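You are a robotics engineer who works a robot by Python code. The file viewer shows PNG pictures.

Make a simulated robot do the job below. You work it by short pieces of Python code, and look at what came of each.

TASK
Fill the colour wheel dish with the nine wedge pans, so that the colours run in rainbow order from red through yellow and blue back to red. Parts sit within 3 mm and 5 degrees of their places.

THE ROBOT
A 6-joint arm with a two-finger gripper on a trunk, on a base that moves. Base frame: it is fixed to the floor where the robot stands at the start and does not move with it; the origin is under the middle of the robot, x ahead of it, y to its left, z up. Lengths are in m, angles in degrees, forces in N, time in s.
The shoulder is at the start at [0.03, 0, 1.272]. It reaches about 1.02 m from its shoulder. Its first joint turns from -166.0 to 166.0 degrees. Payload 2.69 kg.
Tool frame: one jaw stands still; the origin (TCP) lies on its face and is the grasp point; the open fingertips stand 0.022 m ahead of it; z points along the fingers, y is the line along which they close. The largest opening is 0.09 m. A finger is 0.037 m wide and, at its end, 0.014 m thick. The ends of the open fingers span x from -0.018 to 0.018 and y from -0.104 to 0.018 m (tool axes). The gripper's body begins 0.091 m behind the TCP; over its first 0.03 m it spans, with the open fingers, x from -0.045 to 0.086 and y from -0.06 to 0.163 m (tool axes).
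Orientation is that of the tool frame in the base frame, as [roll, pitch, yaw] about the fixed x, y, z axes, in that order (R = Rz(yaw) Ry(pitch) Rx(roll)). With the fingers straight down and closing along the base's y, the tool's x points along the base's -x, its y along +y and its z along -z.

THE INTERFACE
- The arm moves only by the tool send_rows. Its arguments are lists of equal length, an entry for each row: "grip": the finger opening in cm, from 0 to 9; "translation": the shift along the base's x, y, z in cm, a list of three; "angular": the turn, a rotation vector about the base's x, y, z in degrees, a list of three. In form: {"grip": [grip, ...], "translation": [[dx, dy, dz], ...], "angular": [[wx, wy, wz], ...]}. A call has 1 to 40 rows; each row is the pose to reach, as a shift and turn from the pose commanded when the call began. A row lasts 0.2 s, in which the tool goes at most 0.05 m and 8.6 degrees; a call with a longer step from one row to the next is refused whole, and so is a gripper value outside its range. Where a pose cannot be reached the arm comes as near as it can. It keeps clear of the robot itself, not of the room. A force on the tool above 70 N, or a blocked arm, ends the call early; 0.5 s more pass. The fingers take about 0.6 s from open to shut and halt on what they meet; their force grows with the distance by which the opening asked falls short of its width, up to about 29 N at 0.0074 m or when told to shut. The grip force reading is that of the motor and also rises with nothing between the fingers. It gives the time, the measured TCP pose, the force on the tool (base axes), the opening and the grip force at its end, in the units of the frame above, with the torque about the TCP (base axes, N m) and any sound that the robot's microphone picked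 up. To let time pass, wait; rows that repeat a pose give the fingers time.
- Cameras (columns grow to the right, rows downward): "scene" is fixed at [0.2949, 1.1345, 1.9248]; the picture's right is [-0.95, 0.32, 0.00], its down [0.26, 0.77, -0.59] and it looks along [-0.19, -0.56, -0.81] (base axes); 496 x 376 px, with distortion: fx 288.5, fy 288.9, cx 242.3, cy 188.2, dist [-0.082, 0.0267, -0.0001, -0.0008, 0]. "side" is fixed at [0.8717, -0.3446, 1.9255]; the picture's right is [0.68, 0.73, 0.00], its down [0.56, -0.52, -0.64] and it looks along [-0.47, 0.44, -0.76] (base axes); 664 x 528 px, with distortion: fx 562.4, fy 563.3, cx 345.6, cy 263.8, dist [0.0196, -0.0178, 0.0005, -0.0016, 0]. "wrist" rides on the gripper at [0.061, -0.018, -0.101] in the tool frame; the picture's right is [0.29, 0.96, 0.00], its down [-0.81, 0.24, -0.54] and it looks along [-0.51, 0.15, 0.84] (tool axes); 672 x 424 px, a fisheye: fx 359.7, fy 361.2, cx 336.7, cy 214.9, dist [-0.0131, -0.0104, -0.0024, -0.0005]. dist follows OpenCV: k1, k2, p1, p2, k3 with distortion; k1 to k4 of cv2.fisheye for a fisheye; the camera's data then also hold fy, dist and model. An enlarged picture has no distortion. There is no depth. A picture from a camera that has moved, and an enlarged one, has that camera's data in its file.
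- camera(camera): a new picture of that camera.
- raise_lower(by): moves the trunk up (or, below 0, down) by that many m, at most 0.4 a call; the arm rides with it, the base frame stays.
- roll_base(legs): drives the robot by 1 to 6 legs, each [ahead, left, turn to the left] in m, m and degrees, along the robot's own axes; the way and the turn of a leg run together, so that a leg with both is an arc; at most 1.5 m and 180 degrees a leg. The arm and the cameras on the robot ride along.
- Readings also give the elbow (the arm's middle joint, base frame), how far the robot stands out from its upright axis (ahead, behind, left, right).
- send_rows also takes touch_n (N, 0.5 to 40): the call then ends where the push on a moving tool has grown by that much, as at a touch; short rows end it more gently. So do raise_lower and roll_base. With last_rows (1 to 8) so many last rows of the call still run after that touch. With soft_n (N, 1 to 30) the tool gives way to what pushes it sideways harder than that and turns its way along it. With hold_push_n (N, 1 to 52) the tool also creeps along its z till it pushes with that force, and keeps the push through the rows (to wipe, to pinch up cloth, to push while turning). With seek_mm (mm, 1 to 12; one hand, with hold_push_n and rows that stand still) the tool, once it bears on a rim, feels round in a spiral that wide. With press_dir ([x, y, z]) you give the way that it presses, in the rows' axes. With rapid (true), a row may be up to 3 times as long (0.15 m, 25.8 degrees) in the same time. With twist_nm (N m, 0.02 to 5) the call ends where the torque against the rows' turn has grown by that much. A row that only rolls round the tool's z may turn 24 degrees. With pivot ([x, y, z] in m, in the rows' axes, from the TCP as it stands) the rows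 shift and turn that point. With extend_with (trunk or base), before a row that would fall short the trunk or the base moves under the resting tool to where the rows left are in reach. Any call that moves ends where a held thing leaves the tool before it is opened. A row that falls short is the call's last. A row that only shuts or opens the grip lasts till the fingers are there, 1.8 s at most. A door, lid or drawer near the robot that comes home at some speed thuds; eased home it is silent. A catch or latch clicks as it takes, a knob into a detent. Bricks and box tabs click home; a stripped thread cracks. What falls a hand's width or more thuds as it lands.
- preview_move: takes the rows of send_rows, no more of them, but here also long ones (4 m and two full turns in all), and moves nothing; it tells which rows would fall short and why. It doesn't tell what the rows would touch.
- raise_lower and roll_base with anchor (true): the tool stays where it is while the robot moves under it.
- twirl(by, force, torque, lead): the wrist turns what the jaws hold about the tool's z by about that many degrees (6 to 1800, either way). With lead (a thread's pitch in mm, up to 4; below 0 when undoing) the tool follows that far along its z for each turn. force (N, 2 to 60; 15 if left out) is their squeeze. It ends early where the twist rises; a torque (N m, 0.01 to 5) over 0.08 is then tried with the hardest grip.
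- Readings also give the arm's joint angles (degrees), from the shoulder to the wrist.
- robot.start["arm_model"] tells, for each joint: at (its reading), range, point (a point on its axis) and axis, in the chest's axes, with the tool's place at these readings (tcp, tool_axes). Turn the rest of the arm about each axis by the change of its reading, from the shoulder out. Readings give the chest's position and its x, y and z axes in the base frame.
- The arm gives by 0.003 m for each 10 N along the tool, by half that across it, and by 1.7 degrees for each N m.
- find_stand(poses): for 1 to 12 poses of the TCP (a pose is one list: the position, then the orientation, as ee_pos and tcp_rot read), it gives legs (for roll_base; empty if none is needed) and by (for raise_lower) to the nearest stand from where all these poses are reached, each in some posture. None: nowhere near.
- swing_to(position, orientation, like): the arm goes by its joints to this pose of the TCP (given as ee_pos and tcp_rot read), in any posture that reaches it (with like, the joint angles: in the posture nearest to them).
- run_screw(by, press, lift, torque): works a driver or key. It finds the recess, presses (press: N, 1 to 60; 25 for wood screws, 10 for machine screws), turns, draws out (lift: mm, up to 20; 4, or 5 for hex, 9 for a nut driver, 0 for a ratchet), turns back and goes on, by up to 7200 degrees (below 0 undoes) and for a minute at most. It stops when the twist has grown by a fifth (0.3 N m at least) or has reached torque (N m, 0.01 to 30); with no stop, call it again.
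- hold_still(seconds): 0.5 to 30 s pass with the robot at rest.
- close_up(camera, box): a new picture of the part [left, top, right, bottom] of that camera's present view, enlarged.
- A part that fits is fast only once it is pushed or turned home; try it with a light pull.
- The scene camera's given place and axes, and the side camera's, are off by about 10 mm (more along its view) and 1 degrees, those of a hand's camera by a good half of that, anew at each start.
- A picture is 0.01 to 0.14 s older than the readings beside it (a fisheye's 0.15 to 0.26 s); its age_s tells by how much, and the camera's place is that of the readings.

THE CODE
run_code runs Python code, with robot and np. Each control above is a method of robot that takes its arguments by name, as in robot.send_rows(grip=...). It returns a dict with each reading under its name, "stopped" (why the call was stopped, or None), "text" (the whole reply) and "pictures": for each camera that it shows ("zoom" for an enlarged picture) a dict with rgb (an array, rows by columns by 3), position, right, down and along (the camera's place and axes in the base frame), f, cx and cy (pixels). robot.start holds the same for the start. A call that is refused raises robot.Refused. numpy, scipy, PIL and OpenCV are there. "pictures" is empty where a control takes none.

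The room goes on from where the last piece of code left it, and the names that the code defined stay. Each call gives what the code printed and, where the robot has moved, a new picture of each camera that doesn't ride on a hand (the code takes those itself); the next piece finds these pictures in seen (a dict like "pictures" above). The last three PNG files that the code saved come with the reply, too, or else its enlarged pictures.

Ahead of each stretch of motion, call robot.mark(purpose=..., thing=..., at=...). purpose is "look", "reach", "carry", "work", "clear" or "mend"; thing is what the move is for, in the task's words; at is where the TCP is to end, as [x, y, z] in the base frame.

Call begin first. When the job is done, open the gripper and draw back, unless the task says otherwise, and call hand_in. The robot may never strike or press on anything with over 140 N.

Request:
begin()

```text
The code runs in /workdir/runs/start0.
t: 0.0
ee_pos: [0.6067, -0.139, 1.1153]
tcp_rot: [179.9, -0.1, -179.9]
wrist_force: [0.3, -0.3, 0.1]
ft_torque: [-0.01, 0.01, -0.02]
opening: 0.0898
grip_force: 0.1
joint angles: [13.7, 37.5, 0.0, 93.2, 0.0, 49.2, -13.7]
elbow: [0.3007, -0.0646, 1.5689]
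trunk travel left (down, up): [-0.341, 0.199]
robot x, y, heading: [0.0003, -0.0018, -0.1]
stands out: [0.662, 0.27, 0.27, 0.27]
chest position: [0.0033, -0.0016, 1.2717]
chest axes: [[1.0, 0.0, -0.0034], [0.0, 1.0, 0.0007], [0.0034, -0.0007, 1.0]]
at 0 s; pictures: scene, side
```

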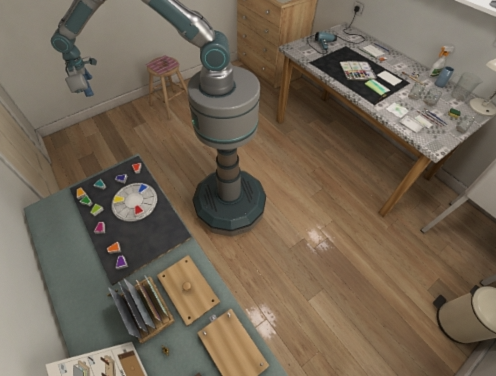

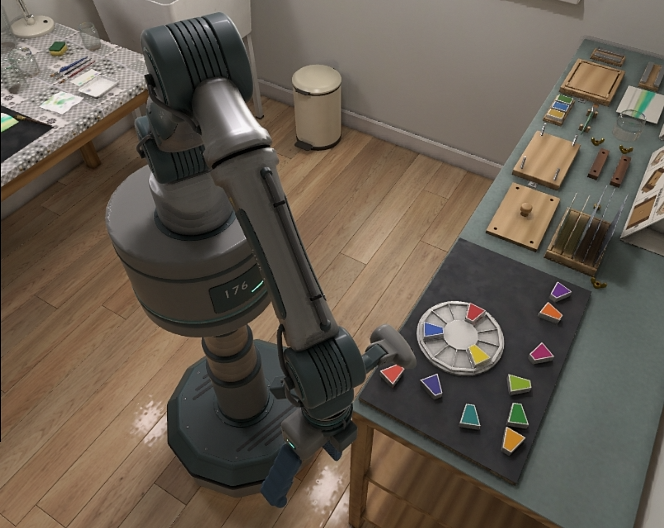

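```python
print(robot.start.keys())
print(robot.start['arm_model'])
for k,p in robot.start['pictures'].items(): print(k,{a:b for a,b in p.items() if a!='rgb'})
from PIL import Image
z1=robot.close_up(camera='side',box=[360,260,600,480]); print(z1['text'])
Image.fromarray(z1['pictures']['zoom']['rgb']).save('a.png')
z2=robot.close_up(camera='scene',box=[60,150,190,280]); print(z2['text'])
Image.fromarray(z2['pictures']['zoom']['rgb']).save('b.png')
z3=robot.camera(camera='wrist'); print(z3['text'])
Image.fromarray(z3['pictures']['wrist']['rgb']).save('c.png')
for z in (z1,z2,z3):
  for k,p in z['pictures'].items(): print(k,p['rgb'].shape,{a:b for a,b in p.items() if a!='rgb'})
```

```text
dict_keys(['stopped', 'text', 't', 'ee_pos', 'tcp_rot', 'wrist_force', 'ft_torque', 'opening', 'grip_force', 'joint angles', 'elbow', 'trunk travel left (down, up)', 'robot x, y, heading', 'stands out', 'chest position', 'chest axes', 'pictures', 'arm_model'])
{'at': [13.67, 37.51, 0.0, 93.19, 0.03, 49.17, -13.7], 'range': [[-164.0, 164.0], [-84.0, 118.0], [0.0, 0.0], [2.0, 147.0], [-164.0, 164.0], [-115.0, 115.0], [-172.0, 172.0]], 'point': [[0.0263, 0.0008, -0.1724], [0.0257, 0.0009, 0.0008], [0.0974, -0.0165, 0.0975], [0.2951, -0.0646, 0.2994], [0.4086, -0.0922, 0.2516], [0.5967, -0.138, 0.0863], [0.5971, -0.138, 0.0163]], 'axis': [[0.0034, -0.0007, -1.0], [0.2364, 0.9717, 0.0001], [0.0, 0.0, 0.0], [0.2364, 0.9717, 0.0001], [0.7388, -0.1797, -0.6495], [0.2368, 0.9716, 0.0005], [0.0056, -0.0008, -1.0]], 'slides': [False, False, False, False, False, False, False], 'tcp': [0.598, -0.1382, -0.1517], 'tool_axes': [[-1.0, -0.0001, -0.0056], [-0.0001, 1.0, -0.0008], [0.0056, -0.0008, -1.0]]}
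scene {'position': array([0.2949, 1.1345, 1.9248]), 'right': array([-0.948 ,  0.3183,  0.    ]), 'down': array([ 0.2578,  0.7677, -0.5867]), 'along': array([-0.1868, -0.5561, -0.8098]), 'f': 288.5, 'cx': 242.3, 'cy': 188.2, 'fy': 288.9, 'dist': array([-0.082 ,  0.0267, -0.0001, -0.0008,  0.    ]), 'model': 'radial', 'age_s': 0.058}
wrist {'position': array([ 0.5444, -0.1572,  1.2163]), 'right': array([-2.883e-01,  9.576e-01,  4.000e-04]), 'down': array([0.8088, 0.2433, 0.5353]), 'along': array([ 0.5125,  0.1546, -0.8447]), 'f': 359.7, 'cx': 336.7, 'cy': 214.9, 'fy': 361.2, 'dist': array([-0.0131, -0.0104, -0.0024, -0.0005]), 'model': 'fisheye', 'age_s': 0.192}
side {'position': array([ 0.8717, -0.3446,  1.9255]), 'right': array([0.6812, 0.7321, 0.    ]), 'down': array([ 0.5595, -0.5206, -0.6449]), 'along': array([-0.4721,  0.4393, -0.7643]), 'f': 562.4, 'cx': 345.6, 'cy': 263.8, 'fy': 563.3, 'dist': array([ 0.0196, -0.0178,  0.0005, -0.0016,  0.    ]), 'model': 'radial', 'age_s': 0.1}
2.39 times; it has an f, cx and cy of its own
2.79 times; it has an f, cx and cy of its own
taken
zoom (524, 664, 3) {'position': array([ 0.8717, -0.3446,  1.9255]), 'right': array([0.6812, 0.7321, 0.    ]), 'down': array([ 0.5595, -0.5206, -0.6449]), 'along': array([-0.4721,  0.4393, -0.7643]), 'f': 1344.1, 'cx': 11.0, 'cy': 9.2, 'age_s': 0.1}
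zoom (375, 496, 3) {'position': array([0.2949, 1.1345, 1.9248]), 'right': array([-0.948 ,  0.3183,  0.    ]), 'down': array([ 0.2578,  0.7677, -0.5867]), 'along': array([-0.1868, -0.5561, -0.8098]), 'f': 805.7, 'cx': 584.9, 'cy': 109.7, 'age_s': 0.058}
wrist (424, 672, 3) {'position': array([ 0.5444, -0.1572,  1.2163]), 'right': array([-2.883e-01,  9.576e-01,  4.000e-04]), 'down': array([0.8088, 0.2433, 0.5353]), 'along': array([ 0.5125,  0.1546, -0.8447]), 'f': 359.7, 'cx': 336.7, 'cy': 214.9, 'fy': 361.2, 'dist': array([-0.0131, -0.0104, -0.0024, -0.0005]), 'model': 'fisheye', 'age_s': 0.192}
at 0 s; pictures: a.png, b.png, c.png
```

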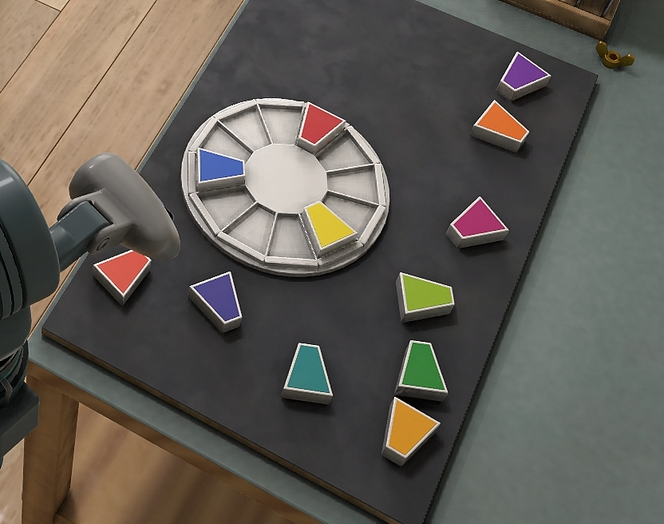

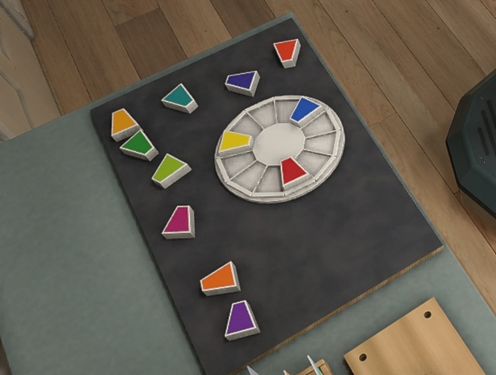

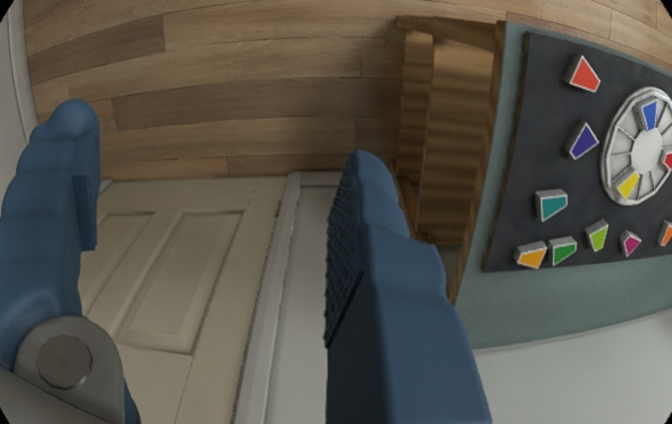

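```python
Z={}
def zoom(cam,box,name):
    z=robot.close_up(camera=cam,box=box); p=z['pictures']['zoom']; Z[name]=p
    Image.fromarray(p['rgb']).save(name+'.png'); print(name,z['text'],p['rgb'].shape,p['f'],p['cx'],p['cy']); return p
zoom('side',[405,290,516,380],'s_dish')
zoom('side',[445,365,560,460],'s_p1')
zoom('scene',[95,165,175,230],'c_dish')
```

```text
s_dish 5.83 times; it has an f, cx and cy of its own (524, 664, 3) 3280.1 -338.2 -152.4
s_p1 5.54 times; it has an f, cx and cy of its own (524, 664, 3) 3114.3 -535.9 -558.3
c_dish 5.66 times; it has an f, cx and cy of its own (375, 496, 3) 1632.7 864.4 133.8
at 0 s; pictures: s_dish.png, s_p1.png, c_dish.png
```

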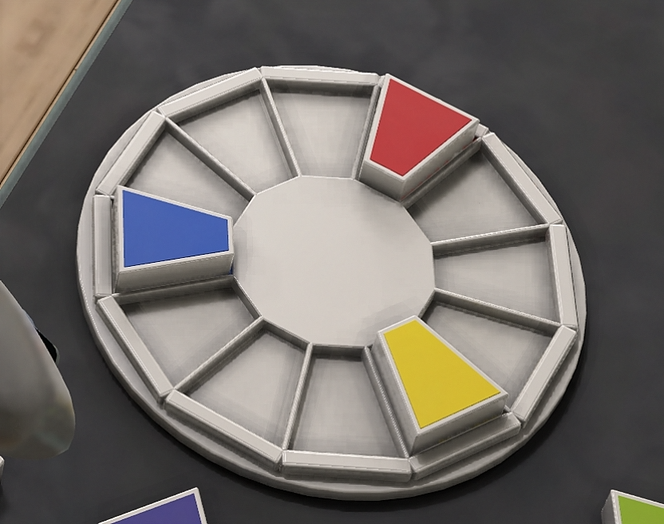

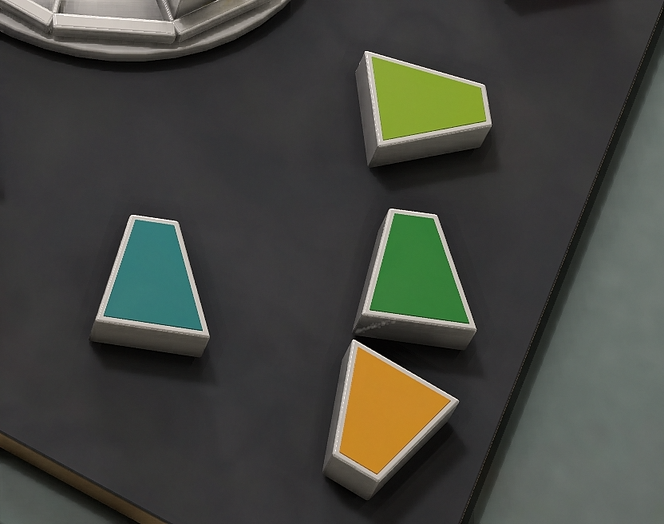

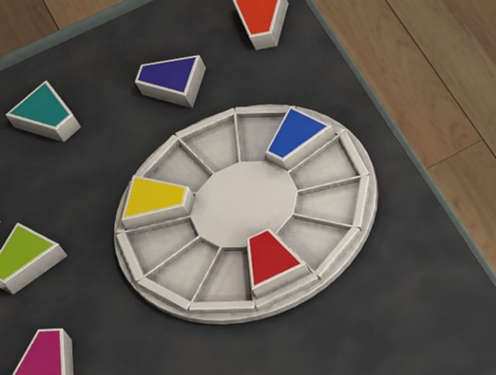

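```python
zoom('side',[495,270,606,370],'s_p2')
zoom('side',[360,345,471,435],'s_p3')
zoom('wrist',[490,30,672,290],'w0')
zoom('scene',[65,155,150,235],'c_p1')
zoom('scene',[70,205,155,280],'c_p2')
zoom('wrist',[250,120,480,360],'w_f')
```

```text
s_p2 5.25 times; it has an f, cx and cy of its own (524, 664, 3) 2949.9 -741.8 -32.1
s_p3 5.84 times; it has an f, cx and cy of its own (524, 664, 3) 3286.1 -76.4 -473.1
w0 1.46 times; it has an f, cx and cy of its own (672, 672, 3) 524.6 -241.1 501.5
c_p1 4.56 times; it has an f, cx and cy of its own (375, 496, 3) 1315.3 876.0 155.5
c_p2 4.82 times; it has an f, cx and cy of its own (375, 496, 3) 1389.4 888.4 -81.4
w_f 2.53 times; it has an f, cx and cy of its own (672, 672, 3) 908.3 250.0 259.6
at 0 s; pictures: c_p1.png, c_p2.png, w_f.png
```

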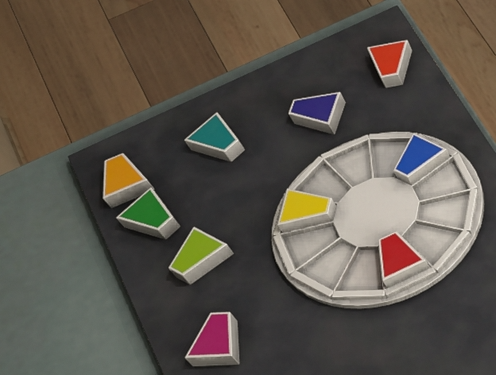

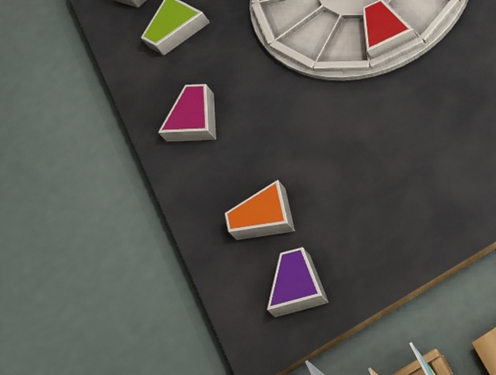

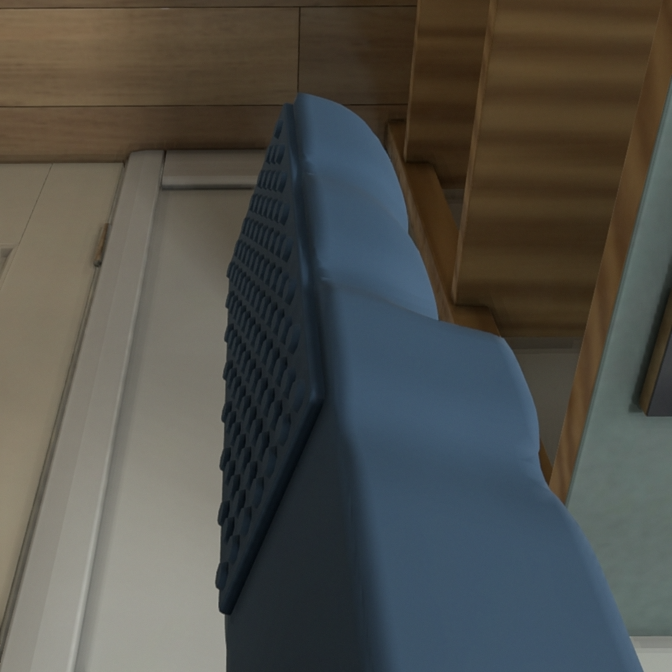

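```python
zoom('side',[235,405,365,520],'s_grip')
zoom('scene',[40,45,120,110],'c_grip')
zoom('wrist',[0,60,200,300],'w_f2')
```

```text
s_grip 4.58 times; it has an f, cx and cy of its own (524, 664, 3) 2577.7 539.7 -644.4
c_grip 5.32 times; it has an f, cx and cy of its own (375, 496, 3) 1535.0 1144.0 798.4
w_f2 1.51 times; it has an f, cx and cy of its own (672, 672, 3) 543.4 890.1 438.7
at 0 s; pictures: s_grip.png, c_grip.png, w_f2.png
```

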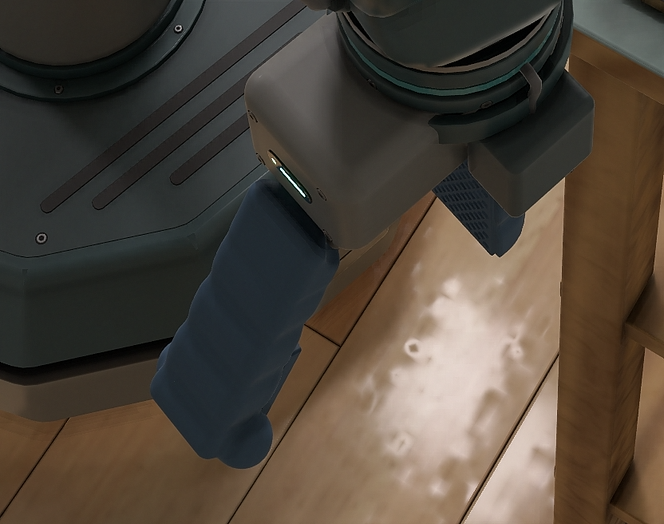

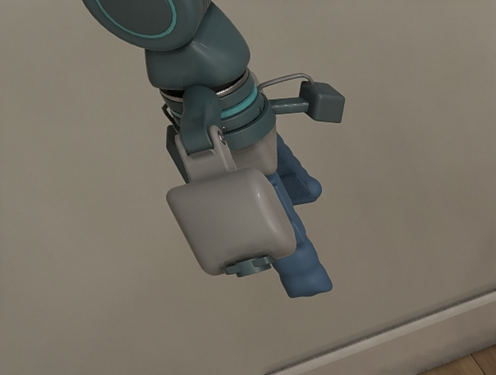

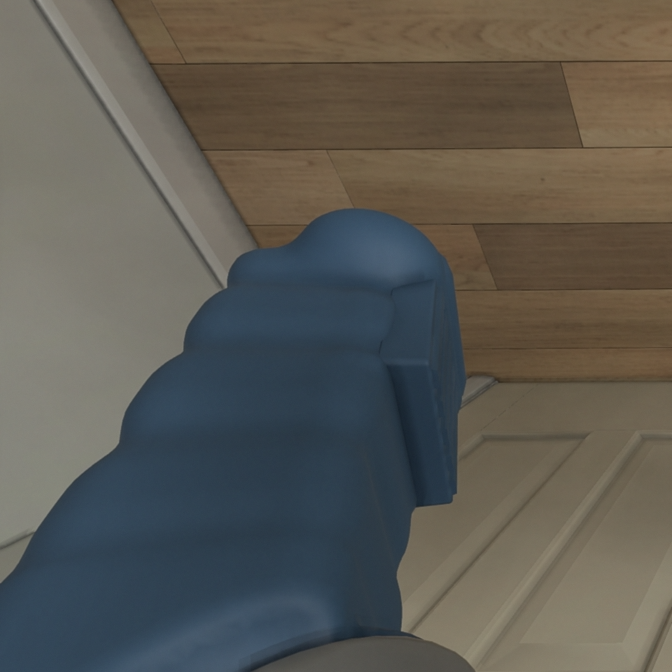

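View /workdir/runs/start0/w0.png

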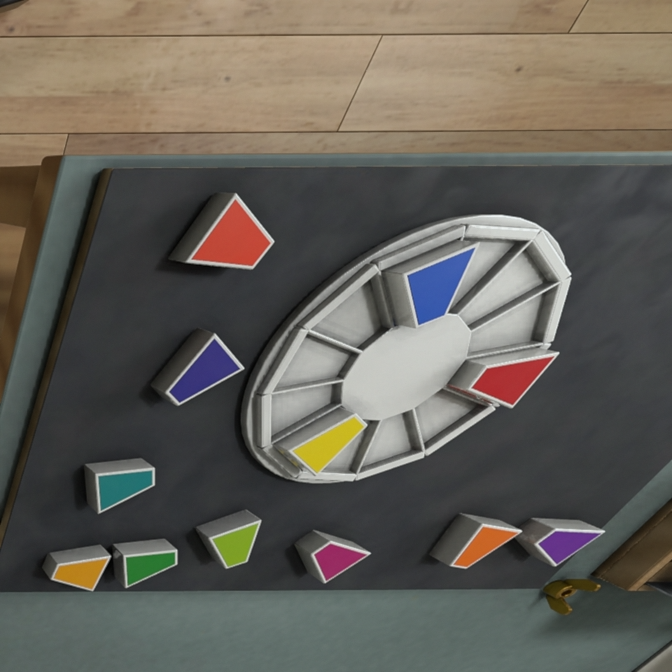

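View /workdir/runs/start0/s_p2.png

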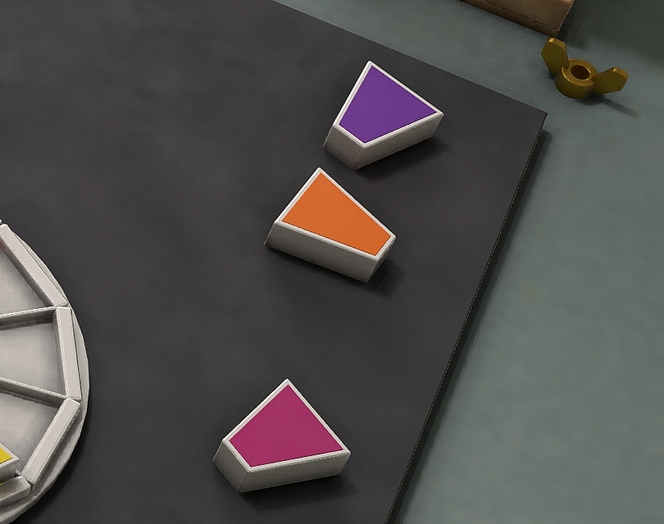

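View /workdir/runs/start0/s_p3.png

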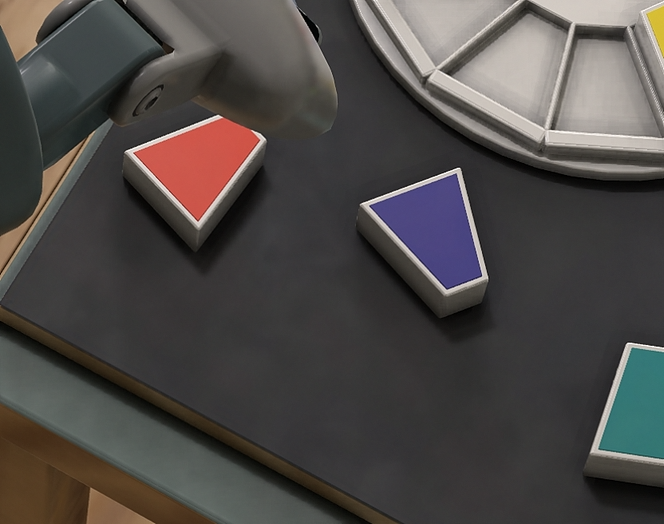

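```python
import cv2
from scipy import ndimage as ndi
from scipy.optimize import least_squares
from scipy.spatial.transform import Rotation as Rot
def quad(img,seed,tol=28,dbg=False):
    im=img.astype(np.float32)
    lab=cv2.cvtColor(cv2.GaussianBlur(img,(3,3),0),cv2.COLOR_RGB2LAB).astype(np.float32)
    x,y=int(round(seed[0])),int(round(seed[1]))
    c=np.median(lab[y-2:y+3,x-2:x+3].reshape(-1,3),0)
    d=np.sqrt(0.35*(lab[...,0]-c[0])**2+((lab[...,1:]-c[1:])**2).sum(-1))
    chroma=np.hypot(c[1]-128,c[2]-128)
    m=d<max(14,min(tol,0.55*chroma))
    l,n=ndi.label(m); m=ndi.binary_fill_holes(l==l[y,x]).astype(np.uint8)
    cnt=max(cv2.findContours(m,cv2.RETR_EXTERNAL,cv2.CHAIN_APPROX_NONE)[0],key=len)
    hull=cv2.convexHull(cnt)
    for e in np.arange(0.5,30,0.25):
        ap=cv2.approxPolyDP(hull,e,True)
        if len(ap)<=4: break
    if len(ap)!=4: return None
    q=ap[:,0,:].astype(float)
    crgb=np.median(im[m>0],0)
    k=int(np.argmin(crgb))  # darkest channel gives strongest contrast to white rim
    ch=im[...,k]
    for it in range(2):
        lines=[]
        cen=q.mean(0)
        for i in range(4):
            a,b=q[i],q[(i+1)%4]; L=np.linalg.norm(b-a); t=(b-a)/L; nrm=np.array([t[1],-t[0]])
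            if nrm@((a+b)/2-cen)<0: nrm=-nrm
            pts=[]
            s=np.arange(-3.5,3.51,0.25)
            for u in np.linspace(0.15,0.85,max(8,int(L*0.7))):
                p=a+(b-a)*u
                P=p[None]+s[:,None]*nrm[None]
                v=ndi.map_coordinates(ch,[P[:,1],P[:,0]],order=3,prefilter=False,mode='nearest')
                g=np.gradient(v); j=np.argmax(g[1:-1])+1
                den=g[j-1]-2*g[j]+g[j+1]
                off=0.5*(g[j-1]-g[j+1])/den if abs(den)>1e-6 else 0
                pts.append(p+(s[j]+np.clip(off,-1,1)*0.25)*nrm)
            pts=np.array(pts,np.float32)
            vx,vy,x0,y0=cv2.fitLine(pts,cv2.DIST_HUBER,0.3,0.01,0.01).ravel()
            lines.append(np.cross([x0,y0,1],[x0+vx,y0+vy,1]))
        nq=[]
        for i in range(4):
            p=np.cross(lines[i-1],lines[i]); nq.append(p[:2]/p[2])
        q=np.array(nq)
    return q
def Rcam(p): return np.array([p['right'],p['down'],p['along']]).T
def orth(R):
    u,s,vt=np.linalg.svd(R); return u@vt
def norm_uv(p,uv):
    uv=np.atleast_2d(np.array(uv,float))
    if 'dist' in p and p.get('model')=='fisheye':
        K=np.array([[p['f'],0,p['cx']],[0,p['fy'],p['cy']],[0,0,1]])
        return cv2.fisheye.undistortPoints(uv[:,None,:],K,np.array(p['dist']))[:,0]
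    if 'dist' in p:
        K=np.array([[p['f'],0,p['cx']],[0,p['fy'],p['cy']],[0,0,1]])
        return cv2.undistortPoints(uv[:,None,:],K,np.array(p['dist']))[:,0]
    return (uv-[p['cx'],p['cy']])/p['f']
def rays(p,uv):
    n=norm_uv(p,uv); d=np.c_[n,np.ones(len(n))]@orth(Rcam(p)).T
    return d/np.linalg.norm(d,axis=1)[:,None]
def onplane(p,uv,z):
    d=rays(p,uv); o=np.array(p['position']); return o+d*((z-o[2])/d[:,2])[:,None]
seeds={'s_dish':{'red':(415,125),'blue':(165,228),'yellow':(440,375)},
's_p1':{'lime':(425,100),'green':(415,275),'teal':(152,280),'amber':(390,410)},
's_p2':{'violet':(380,105),'orange':(330,215),'magenta':(285,430)},
's_p3':{'indigo':(435,225),'verm':(195,165)},
'c_dish':{'red':(272,262),'blue':(297,133),'yellow':(152,197),'indigo':(168,73),'teal':(40,105)},
'c_p1':{'verm':(388,58),'amber':(120,173),'green':(147,208),'lime':(198,252),'magenta':(212,337)},
'c_p2':{'orange':(260,208),'violet':(292,280)},
'w0':{'verm':(232,238),'indigo':(205,372),'teal':(122,488),'amber':(80,573),'green':(148,566),'lime':(235,548),'magenta':(337,560),'orange':(485,542),'violet':(567,543),'red':(512,380),'blue':(438,285),'yellow':(325,445)}}
Q={}
for v,s in seeds.items():
    for n,sd in s.items():
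        Q[v,n]=quad(Z[v]['rgb'],sd)
        if Q[v,n] is None: print('fail',v,n)
def tri(obs):
    A=np.zeros((3,3));b=np.zeros(3)
    for o,d in obs:
        M=np.eye(3)-np.outer(d,d);A+=M;b+=M@o
    X=np.linalg.solve(A,b)
    return X,[np.linalg.norm(np.cross(X-o,d)) for o,d in obs]
names=['red','verm','orange','amber','yellow','lime','green','teal','blue','indigo','violet','magenta']
for n in names:
    obs=[(np.array(Z[v]['position']),rays(Z[v],Q[v,n].mean(0))[0]) for (v,m) in Q if m==n and Q[v,m] is not None]
    X,r=tri(obs); print(n,X.round(4),np.round(r,4))
```

```text
red [0.5183 0.3743 0.8668] [0.0084 0.0035 0.0059]
verm [0.4996 0.1305 0.8672] [0.0074 0.0042 0.0035]
orange [0.6375 0.5194 0.856 ] [0.0076 0.0028 0.0084]
amber [0.7597 0.1945 0.8648] [0.0064 0.0058 0.0106]
yellow [0.5919 0.2952 0.8696] [0.0079 0.003  0.0073]
lime [0.6968 0.3106 0.8615] [0.0069 0.0042 0.0093]
green [0.7336 0.2513 0.8633] [0.0067 0.005  0.01  ]
teal [0.67   0.177  0.8656] [0.0072 0.0039 0.0088]
blue [0.4876 0.2701 0.8698] [0.0086 0.0043 0.0051]
indigo [0.5776 0.17   0.866 ] [0.0078 0.003  0.0064]
violet [0.6131 0.585  0.8544] [0.0077 0.0024 0.008 ]
magenta [0.6825 0.4044 0.859 ] [0.007  0.0035 0.0088]
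at 0 s; pictures: none, as the robot has not moved
```

```python
def Rtool(rpy): return Rot.from_euler('xyz',rpy,degrees=True).as_matrix()
R0=Rtool(robot.start['tcp_rot']); p0=np.array(robot.start['ee_pos'])
w=robot.start['pictures']['wrist']
print('cam in tool',R0.T@(w['position']-p0), R0.T@Rcam(w))
def order_quad(p,q,z):
    # returns quad ordered: inner(-v), outer(-v), outer(+v), inner(+v); u = inner->outer
    P=onplane(p,q,z)[:,:2]
    L=[np.linalg.norm(P[(i+1)%4]-P[i]) for i in range(4)]
    i=int(np.argmin(L)); idx=[(i+1)%4,(i+2)%4,(i+3)%4,i]
    P2=P[idx]; u=(P2[1]+P2[2]-P2[0]-P2[3]); v=np.array([-u[1],u[0]])
    if (P2[3]-P2[0])@v<0: idx=idx[::-1]
    return q[idx]
OBS=[] # dict(cam, pos, R, name, n(4x2), sig, mask)
def add_obs(cam,p,name,q,sig,z=0.865,mask=None,key=None):
    q=order_quad(p,q,z)
    OBS.append(dict(cam=cam,pos=np.array(p['position']),R=orth(Rcam(p)),name=name,n=norm_uv(p,q),sig=sig/p['f'],mask=np.ones(4) if mask is None else np.array(mask),key=key))
for (v,n),q in Q.items():
    if (v,n)==('s_p3','verm'): continue
    add_obs({'s':'side','c':'scene','w':'wrist'}[v[0]],Z[v],n,q,0.6,key=v)
for o in OBS:
    if o['cam']=='side':
        d=np.c_[o['n'],np.ones(4)]@o['R'].T; P=o['pos']+d*((0.865-o['pos'][2])/d[:,2])[:,None]
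        print(o['name'],[round(1000*np.linalg.norm(P[(i+1)%4]-P[i]),1) for i in range(4)])
def corners(x,y,a,z,sh):
    L,wi,wo=sh
    loc=np.array([[-L/2,-wi/2],[L/2,-wo/2],[L/2,wo/2],[-L/2,wi/2]])
    c,s=np.cos(a),np.sin(a)
    return np.c_[loc@np.array([[c,s],[-s,c]])+[x,y],np.full(4,z)]
indish={'red','yellow','blue'}
def init_pose(o,z=0.865):
    d=np.c_[o['n'],np.ones(4)]@o['R'].T; P=o['pos']+d*((z-o['pos'][2])/d[:,2])[:,None]
    u=P[1]+P[2]-P[0]-P[3]; return [*P.mean(0)[:2],np.arctan2(u[1],u[0])]
def BA(OBS,verbose=True,pose_sig=(0.0004,0.0012)):
    nm=sorted({o['name'] for o in OBS}); keys=sorted({o['key'] for o in OBS if o['cam']=='wrist'})
    cams=['side','scene','wrist']
    x0=np.r_[np.zeros(18),0.862,0.866,0.045,0.017,0.04,np.concatenate([init_pose([o for o in OBS if o['name']==n][-1]) for n in nm]),np.zeros(6*len(keys))]
    k0=23+3*len(nm)
    def res(x):
        r=[]
        for o in OBS:
            c=x[6*cams.index(o['cam']):][:6].copy()
            if o['cam']=='wrist': c+=x[k0+6*keys.index(o['key']):][:6]
            R=o['R']@Rot.from_rotvec(c[3:]).as_matrix(); pos=o['pos']+o['R']@c[:3]
            px=x[23+3*nm.index(o['name']):][:3]
            P=corners(*px,x[19] if (o['name'] in indish or o['name'].endswith('_d')) else x[18],x[20:23])
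            C=(P-pos)@R
            r.append((((C[:,:2]/C[:,2:]-o['n'])/o['sig'])*o['mask'][:,None]).ravel())
        for i in range(2): r.append(x[6*i:6*i+6]/np.r_[.007,.007,.012,[0.011]*3])
        r.append(x[12:18]/np.r_[[.0035]*3,[0.006]*3])
        r.append((x[k0:].reshape(-1,6)/np.r_[[pose_sig[0]]*3,[pose_sig[1]]*3]).ravel())
        return np.concatenate(r)
    s=least_squares(res,x0,loss='soft_l1',f_scale=2,x_scale=0.01)
    x=s.x; cov=np.linalg.inv(s.jac.T@s.jac); sd=np.sqrt(np.diag(cov))
    out=dict(cams={c:x[6*i:6*i+6] for i,c in enumerate(cams)},zm=x[18],zd=x[19],sh=x[20:23],pose={n:x[23+3*i:26+3*i] for i,n in enumerate(nm)},keys={k:x[k0+6*i:k0+6*i+6] for i,k in enumerate(keys)})
    if verbose:
        print('rms',np.sqrt(np.mean(s.fun**2)))
        for i,c in enumerate(cams): print(c,(x[6*i:6*i+3]*1000).round(1),np.degrees(x[6*i+3:6*i+6]).round(2),'sd',(sd[6*i:6*i+3]*1000).round(1),np.degrees(sd[6*i+3:6*i+6]).round(2))
        print('z',x[18:20].round(4),sd[18:20].round(4),'shape',x[20:23].round(4))
        for i,n in enumerate(nm): print(n,x[23+3*i:25+3*i].round(4),round(np.degrees(x[25+3*i]),1),(sd[23+3*i:25+3*i]*1000).round(1))
    return out
B=BA(OBS)
```

```text
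cam in tool [ 0.06250785 -0.01791512 -0.10092248] [[ 0.2866285  -0.8082879  -0.51424255]
 [ 0.95810009  0.24282438  0.15223233]
 [ 0.00177246 -0.53628855  0.84407074]]
red [np.float64(41.5), np.float64(35.9), np.float64(41.6), np.float64(14.3)]
blue [np.float64(41.7), np.float64(35.9), np.float64(41.5), np.float64(14.3)]
yellow [np.float64(41.6), np.float64(35.8), np.float64(41.6), np.float64(14.4)]
lime [np.float64(41.3), np.float64(35.6), np.float64(41.2), np.float64(14.2)]
green [np.float64(41.3), np.float64(35.5), np.float64(41.3), np.float64(14.1)]
teal [np.float64(41.3), np.float64(35.6), np.float64(41.3), np.float64(14.2)]
amber [np.float64(41.2), np.float64(35.6), np.float64(41.3), np.float64(14.2)]
violet [np.float64(41.1), np.float64(35.5), np.float64(41.1), np.float64(14.1)]
orange [np.float64(41.2), np.float64(35.4), np.float64(41.2), np.float64(14.2)]
magenta [np.float64(41.2), np.float64(35.5), np.float64(41.1), np.float64(14.1)]
indigo [np.float64(41.3), np.float64(35.5), np.float64(41.4), np.float64(14.2)]
rms 0.31347014376770665
side [-3.2 -1.6 -1.4] [ 0.16 -0.13 -0.73] sd [4.  3.8 6.3] [0.14 0.17 0.21]
scene [0.8 5.6 9.2] [-0.8   0.37 -0.38] sd [5.7 5.3 8.7] [0.13 0.15 0.21]
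wrist [-0.4  1.  -0.5] [0.51 0.08 0.2 ] sd [3.2 3.2 3.1] [0.12 0.15 0.2 ]
z [0.8443 0.8524] [0.0045 0.0045] shape [0.0408 0.0145 0.0364]
amber [0.7574 0.2121] 103.3 [3.7 3.5]
blue [0.4793 0.2892] -136.5 [3.2 3.7]
green [0.7303 0.2698] -50.7 [3.7 3.6]
indigo [0.5715 0.1881] 159.5 [3.2 3.3]
lime [0.6924 0.3298] -136.0 [3.6 3.8]
magenta [0.6771 0.4242] 74.4 [3.8 4.2]
orange [0.6308 0.5392] -173.9 [3.9 4.8]
red [0.5104 0.394 ] 103.5 [3.4 4.2]
teal [0.666  0.1949] -51.3 [3.4 3.4]
verm [0.4916 0.1483] -93.8 [3.1 3.3]
violet [0.6059 0.6047] 88.2 [4.  5.2]
yellow [0.5856 0.3146] -16.5 [3.4 3.8]
at 0 s; pictures: none, as the robot has not moved
```

```python
def corr(p,cam,B,key=None):
    c=B['cams'][cam].copy()
    if key is not None and key in B['keys']: c+=B['keys'][key]
    R=orth(Rcam(p)); q=dict(p); q['position']=np.array(p['position'])+R@c[:3]
    R=R@Rot.from_rotvec(c[3:]).as_matrix(); q['right'],q['down'],q['along']=R.T; return q
def proj(p,P):
    C=(np.atleast_2d(P)-p['position'])@orth(Rcam(p)); n=C[:,:2]/C[:,2:]
    if p.get('model')=='fisheye':
        K=np.array([[p['f'],0,p['cx']],[0,p['fy'],p['cy']],[0,0,1]])
        return cv2.fisheye.distortPoints(n[:,None,:].copy(),K,np.array(p['dist']))[:,0]
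    if 'dist' in p:
        K=np.array([[p['f'],0,p['cx']],[0,p['fy'],p['cy']],[0,0,1]])
        return cv2.projectPoints(C,np.zeros(3),np.zeros(3),K,np.array(p['dist']))[0][:,0]
    return n*p['f']+[p['cx'],p['cy']]
def crop(img,box,s,name,polys=[],grid=20,gain=1.0):
    x0,y0,x1,y1=box
    im=np.clip(img[y0:y1,x0:x1].astype(float)*gain,0,255).astype(np.uint8)
    im=cv2.resize(im,None,fx=s,fy=s,interpolation=cv2.INTER_CUBIC)
    f=lambda P:((np.array(P)-[x0,y0]+0.5)*s-0.5)
    for P,col in polys:
        cv2.polylines(im,[np.round(f(P)*16).astype(np.int32)],True,col,1,cv2.LINE_AA,4)
    if grid:
        for x in range((x0//grid+1)*grid,x1,grid):
            u=int(f([x,0])[0]); cv2.line(im,(u,0),(u,8),(0,255,0),1); cv2.putText(im,str(x),(u-12,20),0,0.4,(0,255,0),1)
        for y in range((y0//grid+1)*grid,y1,grid):
            v=int(f([0,y])[1]); cv2.line(im,(0,v),(8,v),(0,255,0),1); cv2.putText(im,str(y),(10,v+4),0,0.4,(0,255,0),1)
    Image.fromarray(im).save(name)
def outer(pose,z,rim=0.002,sh=None):
    L,wi,wo=B['sh'] if sh is None else sh; t=np.tan(np.radians(15)); e=rim/np.cos(np.radians(15))
    return corners(*pose,z,(L+2*rim,wi-2*rim*t+2*e,wo+2*rim*t+2*e))
p=corr(Z['s_p1'],'side',B)
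pol=[]
for n in ['lime','green','amber','teal']:
    pol+=[(proj(p,outer(B['pose'][n],B['zm'])),(255,0,0)),(proj(p,outer(B['pose'][n],B['zm']-0.018)),(0,255,255))]
crop(p['rgb'],(300,30,520,380),3,'a.png',pol)
crop(Z['s_dish']['rgb'],(260,220,600,510),3,'b.png')
crop(Z['s_dish']['rgb'],(60,50,400,340),3,'c.png')
```

```text
at 0 s; pictures: a.png, b.png, c.png
```

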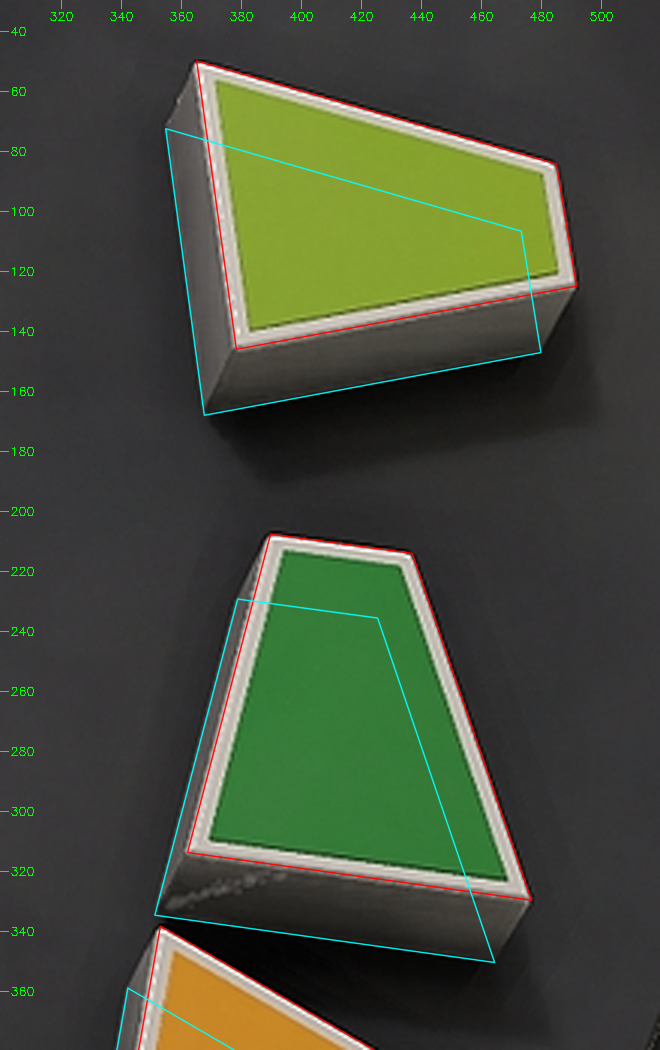

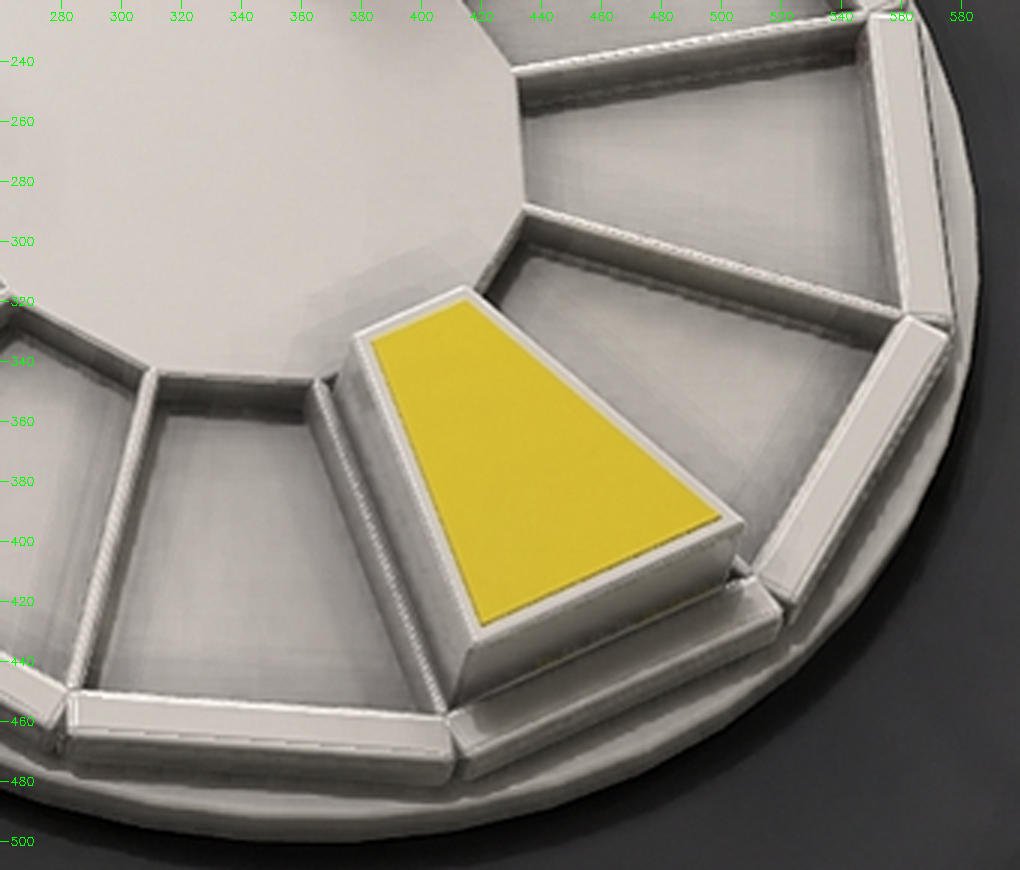

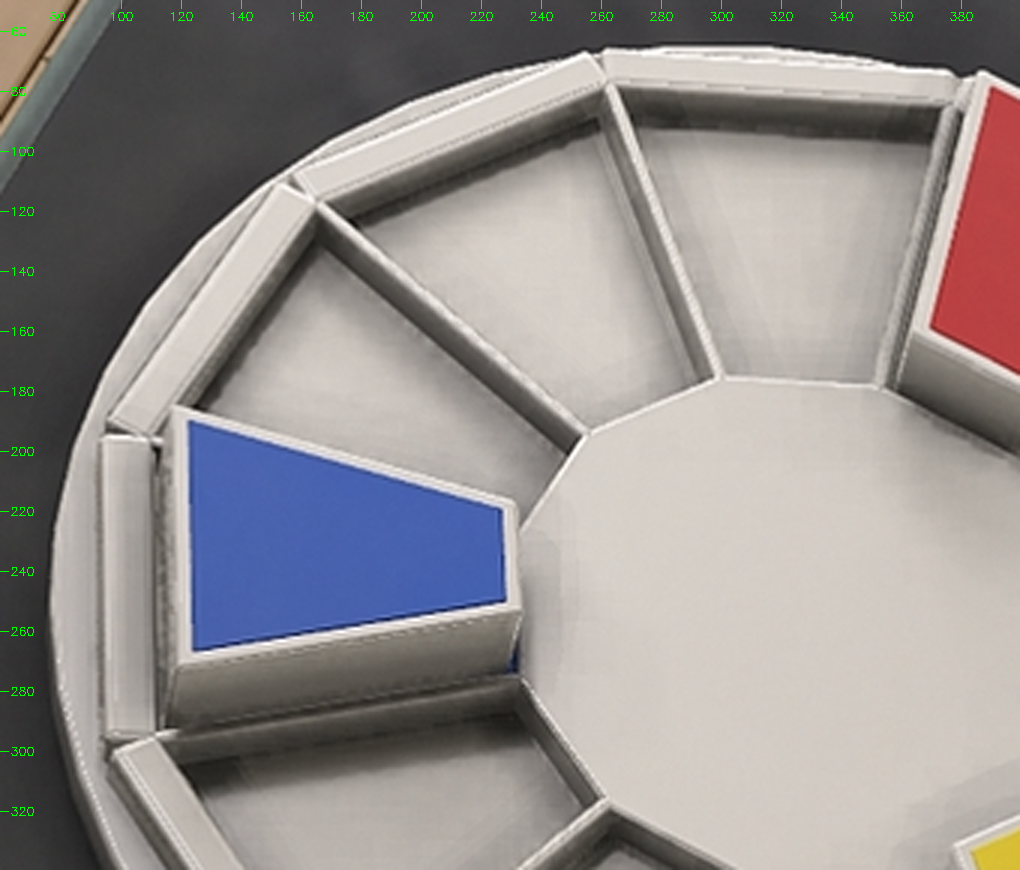

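```python
def dish_from(B,nm=('red','yellow','blue')):
    P=np.array([B['pose'][n] for n in nm]); c=P[:,:2].mean(0)
    ang=[np.arctan2(*(q[:2]-c)[::-1]) for q in P]
    a0=np.angle(np.mean(np.exp(1j*(np.array(ang)+np.radians([0,120,240])))))
    return c,a0,np.linalg.norm(P[:,:2]-c,axis=1),np.degrees(ang)
dc,da,rr,an=dish_from(B); print(dc,np.degrees(da),rr,an)
p=corr(Z['s_dish'],'side',B)
hub=np.array([(299,175),(354,178),(432,243.5),(434.5,288),(365,346.5),(310,343),(262,316),(232.5,275.5),(255,195)])
rim=np.array([(262,79),(377,84),(549,229.5),(560,325),(510,412),(409,457),(284,449),(113,294),(165,117)])
def vert(c,a,r,z,k): return np.c_[c[0]+r/np.cos(np.pi/12)*np.cos(a+np.pi/12+k*np.pi/6),c[1]+r/np.cos(np.pi/12)*np.sin(a+np.pi/12+k*np.pi/6),np.full(len(k),z)]
def ks(uv):
    P=onplane(p,uv,B['zd']-0.01); return np.round((np.arctan2(P[:,1]-dc[1],P[:,0]-dc[0])-da-np.pi/12)/(np.pi/6))
kh,kr=ks(hub),ks(rim)
s=least_squares(lambda x:np.r_[(proj(p,vert(dc,x[0],x[1],x[3],kh))-hub).ravel(),(proj(p,vert(dc,x[0],x[2],x[4],kr))-rim).ravel()],[da,0.04,0.087,0.842,0.842],x_scale=0.01)
print(np.degrees(s.x[0]),s.x[1:],B['zd']-s.x[3:],np.abs(s.fun).max())
K=np.arange(12)
pol=[(proj(p,vert(dc,da,s.x[1],s.x[3],K)),(255,0,0)),(proj(p,vert(dc,da,s.x[2],s.x[4],K)),(255,0,0)),(proj(p,vert(dc,da,s.x[1],B['zd']-0.018,K)),(0,255,255)),(proj(p,vert(dc,da,s.x[2],B['zd']-0.018,K)),(0,255,255))]
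crop(p['rgb'],(60,50,600,510),2,'a.png',pol)
# gripper model overlay
def T(P,pos=p0,R=R0): return np.array(P)@R.T+pos
for nm,cam,out in (('s_grip','side','b.png'),('c_grip','scene','c.png')):
    q=corr(Z[nm],cam,B)
    pol=[(proj(q,T([[-.018,0,.022],[.018,0,.022],[.018,.014,.022],[-.018,.014,.022]])),(255,0,0)),(proj(q,T([[-.018,-.09,.022],[.018,-.09,.022],[.018,-.104,.022],[-.018,-.104,.022]])),(255,255,0)),(proj(q,T([[-.018,0,.022],[.018,0,.022],[.018,0,-.022],[-.018,0,-.022]])),(0,255,0))]
    crop(q['rgb'],(120,120,560,500) if cam=='side' else (200,110,380,320),2 if cam=='side' else 4,out,pol,gain=1.8)
```

```text
[0.52508964 0.33262702] 103.45692535372704 [0.06313837 0.06316001 0.06309715] [ 103.48985283  -16.56465569 -136.55442107]
103.41317785485143 [0.03936691 0.08680817 0.84007949 0.83968199] [0.01228162 0.01267912] 4.468601618406552
at 0 s; pictures: a.png, b.png, c.png
```

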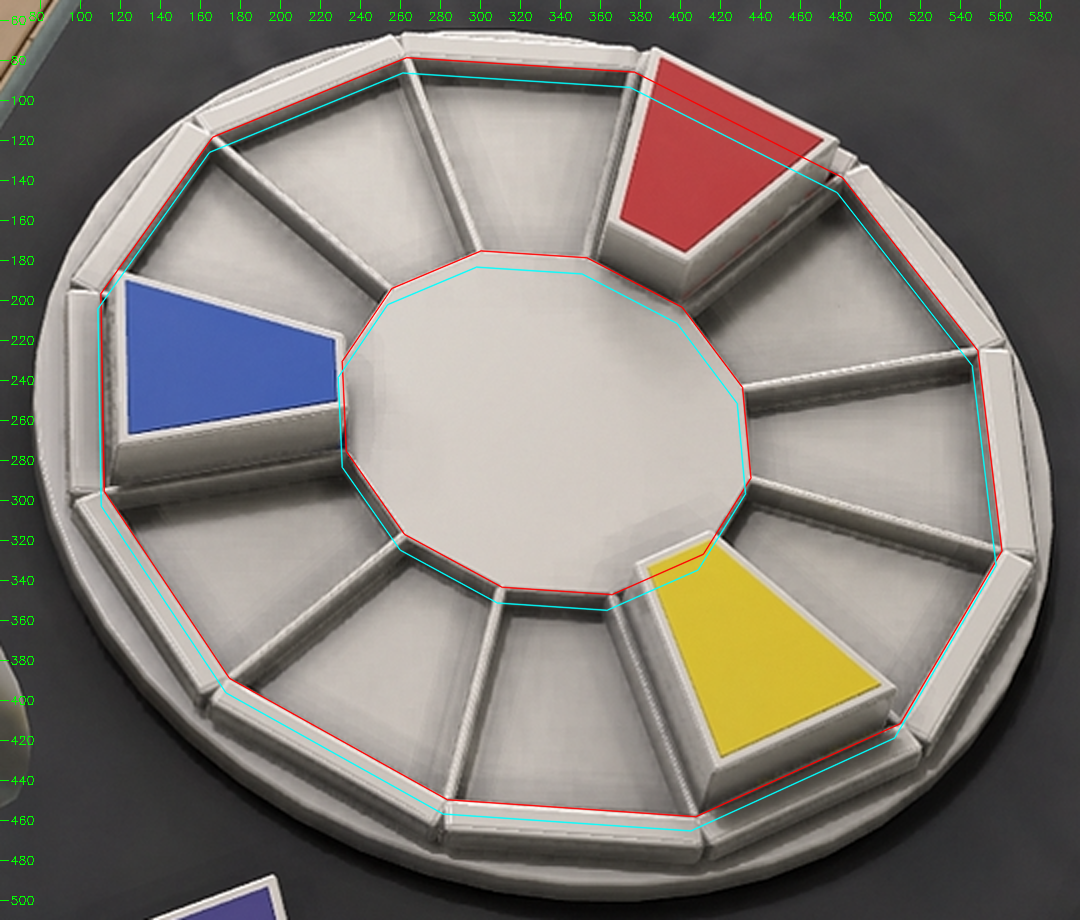

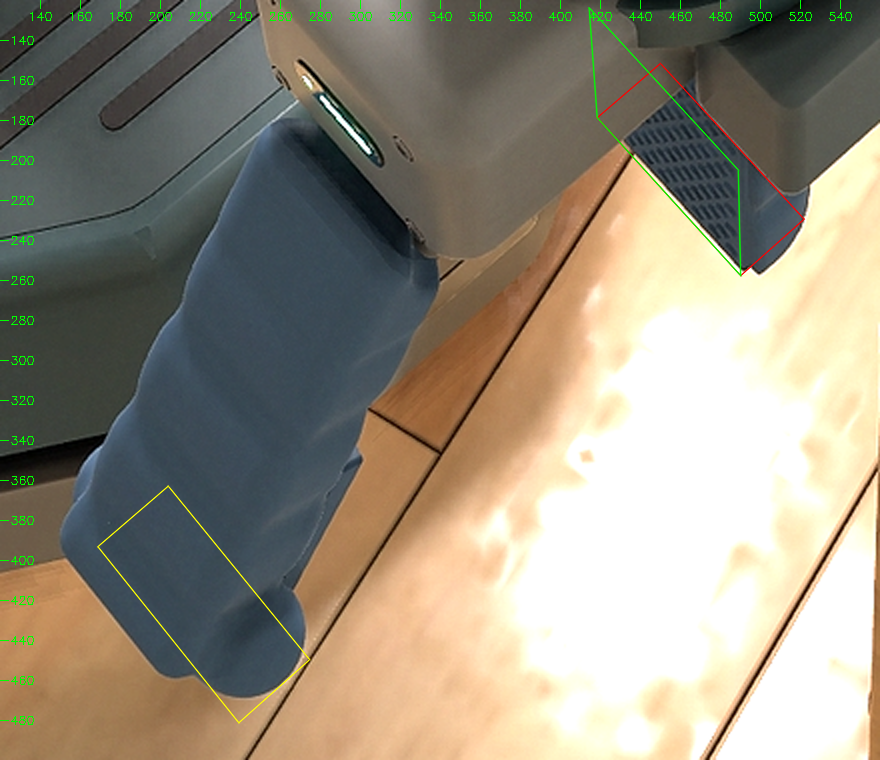

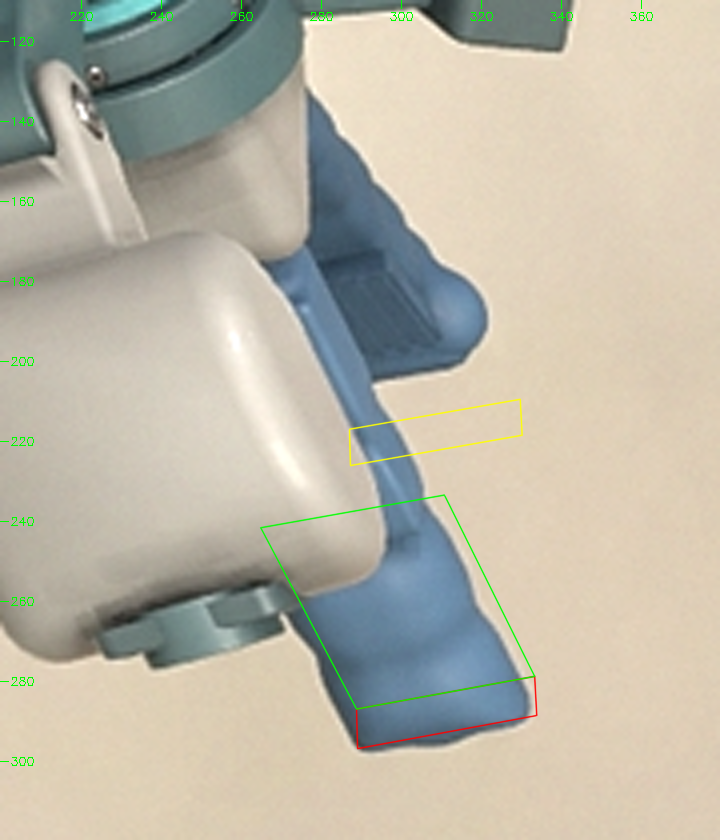

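```python
q=zoom('wrist',[20,90,130,270],'w_f3'); crop(q['rgb'],(0,0,672,672),1,'a.png',gain=2.2,grid=50)
q=zoom('scene',[62,62,112,100],'c_grip2'); crop(q['rgb'],(150,80,400,330),3,'b.png',gain=2.0)
q=zoom('wrist',[0,180,220,424],'w_f4'); crop(q['rgb'],(0,0,672,672),1,'c.png',gain=2.2,grid=50)
```

```text
w_f3 2.48 times; it has an f, cx and cy of its own (672, 672, 3) 893.2 1233.3 475.1
c_grip2 9.10 times; it has an f, cx and cy of its own (375, 496, 3) 2624.9 1707.0 1194.3
w_f4 0.82 times; it has an f, cx and cy of its own (672, 672, 3) 293.2 628.5 43.2
at 0 s; pictures: b.png, w_f4.png, c.png
```

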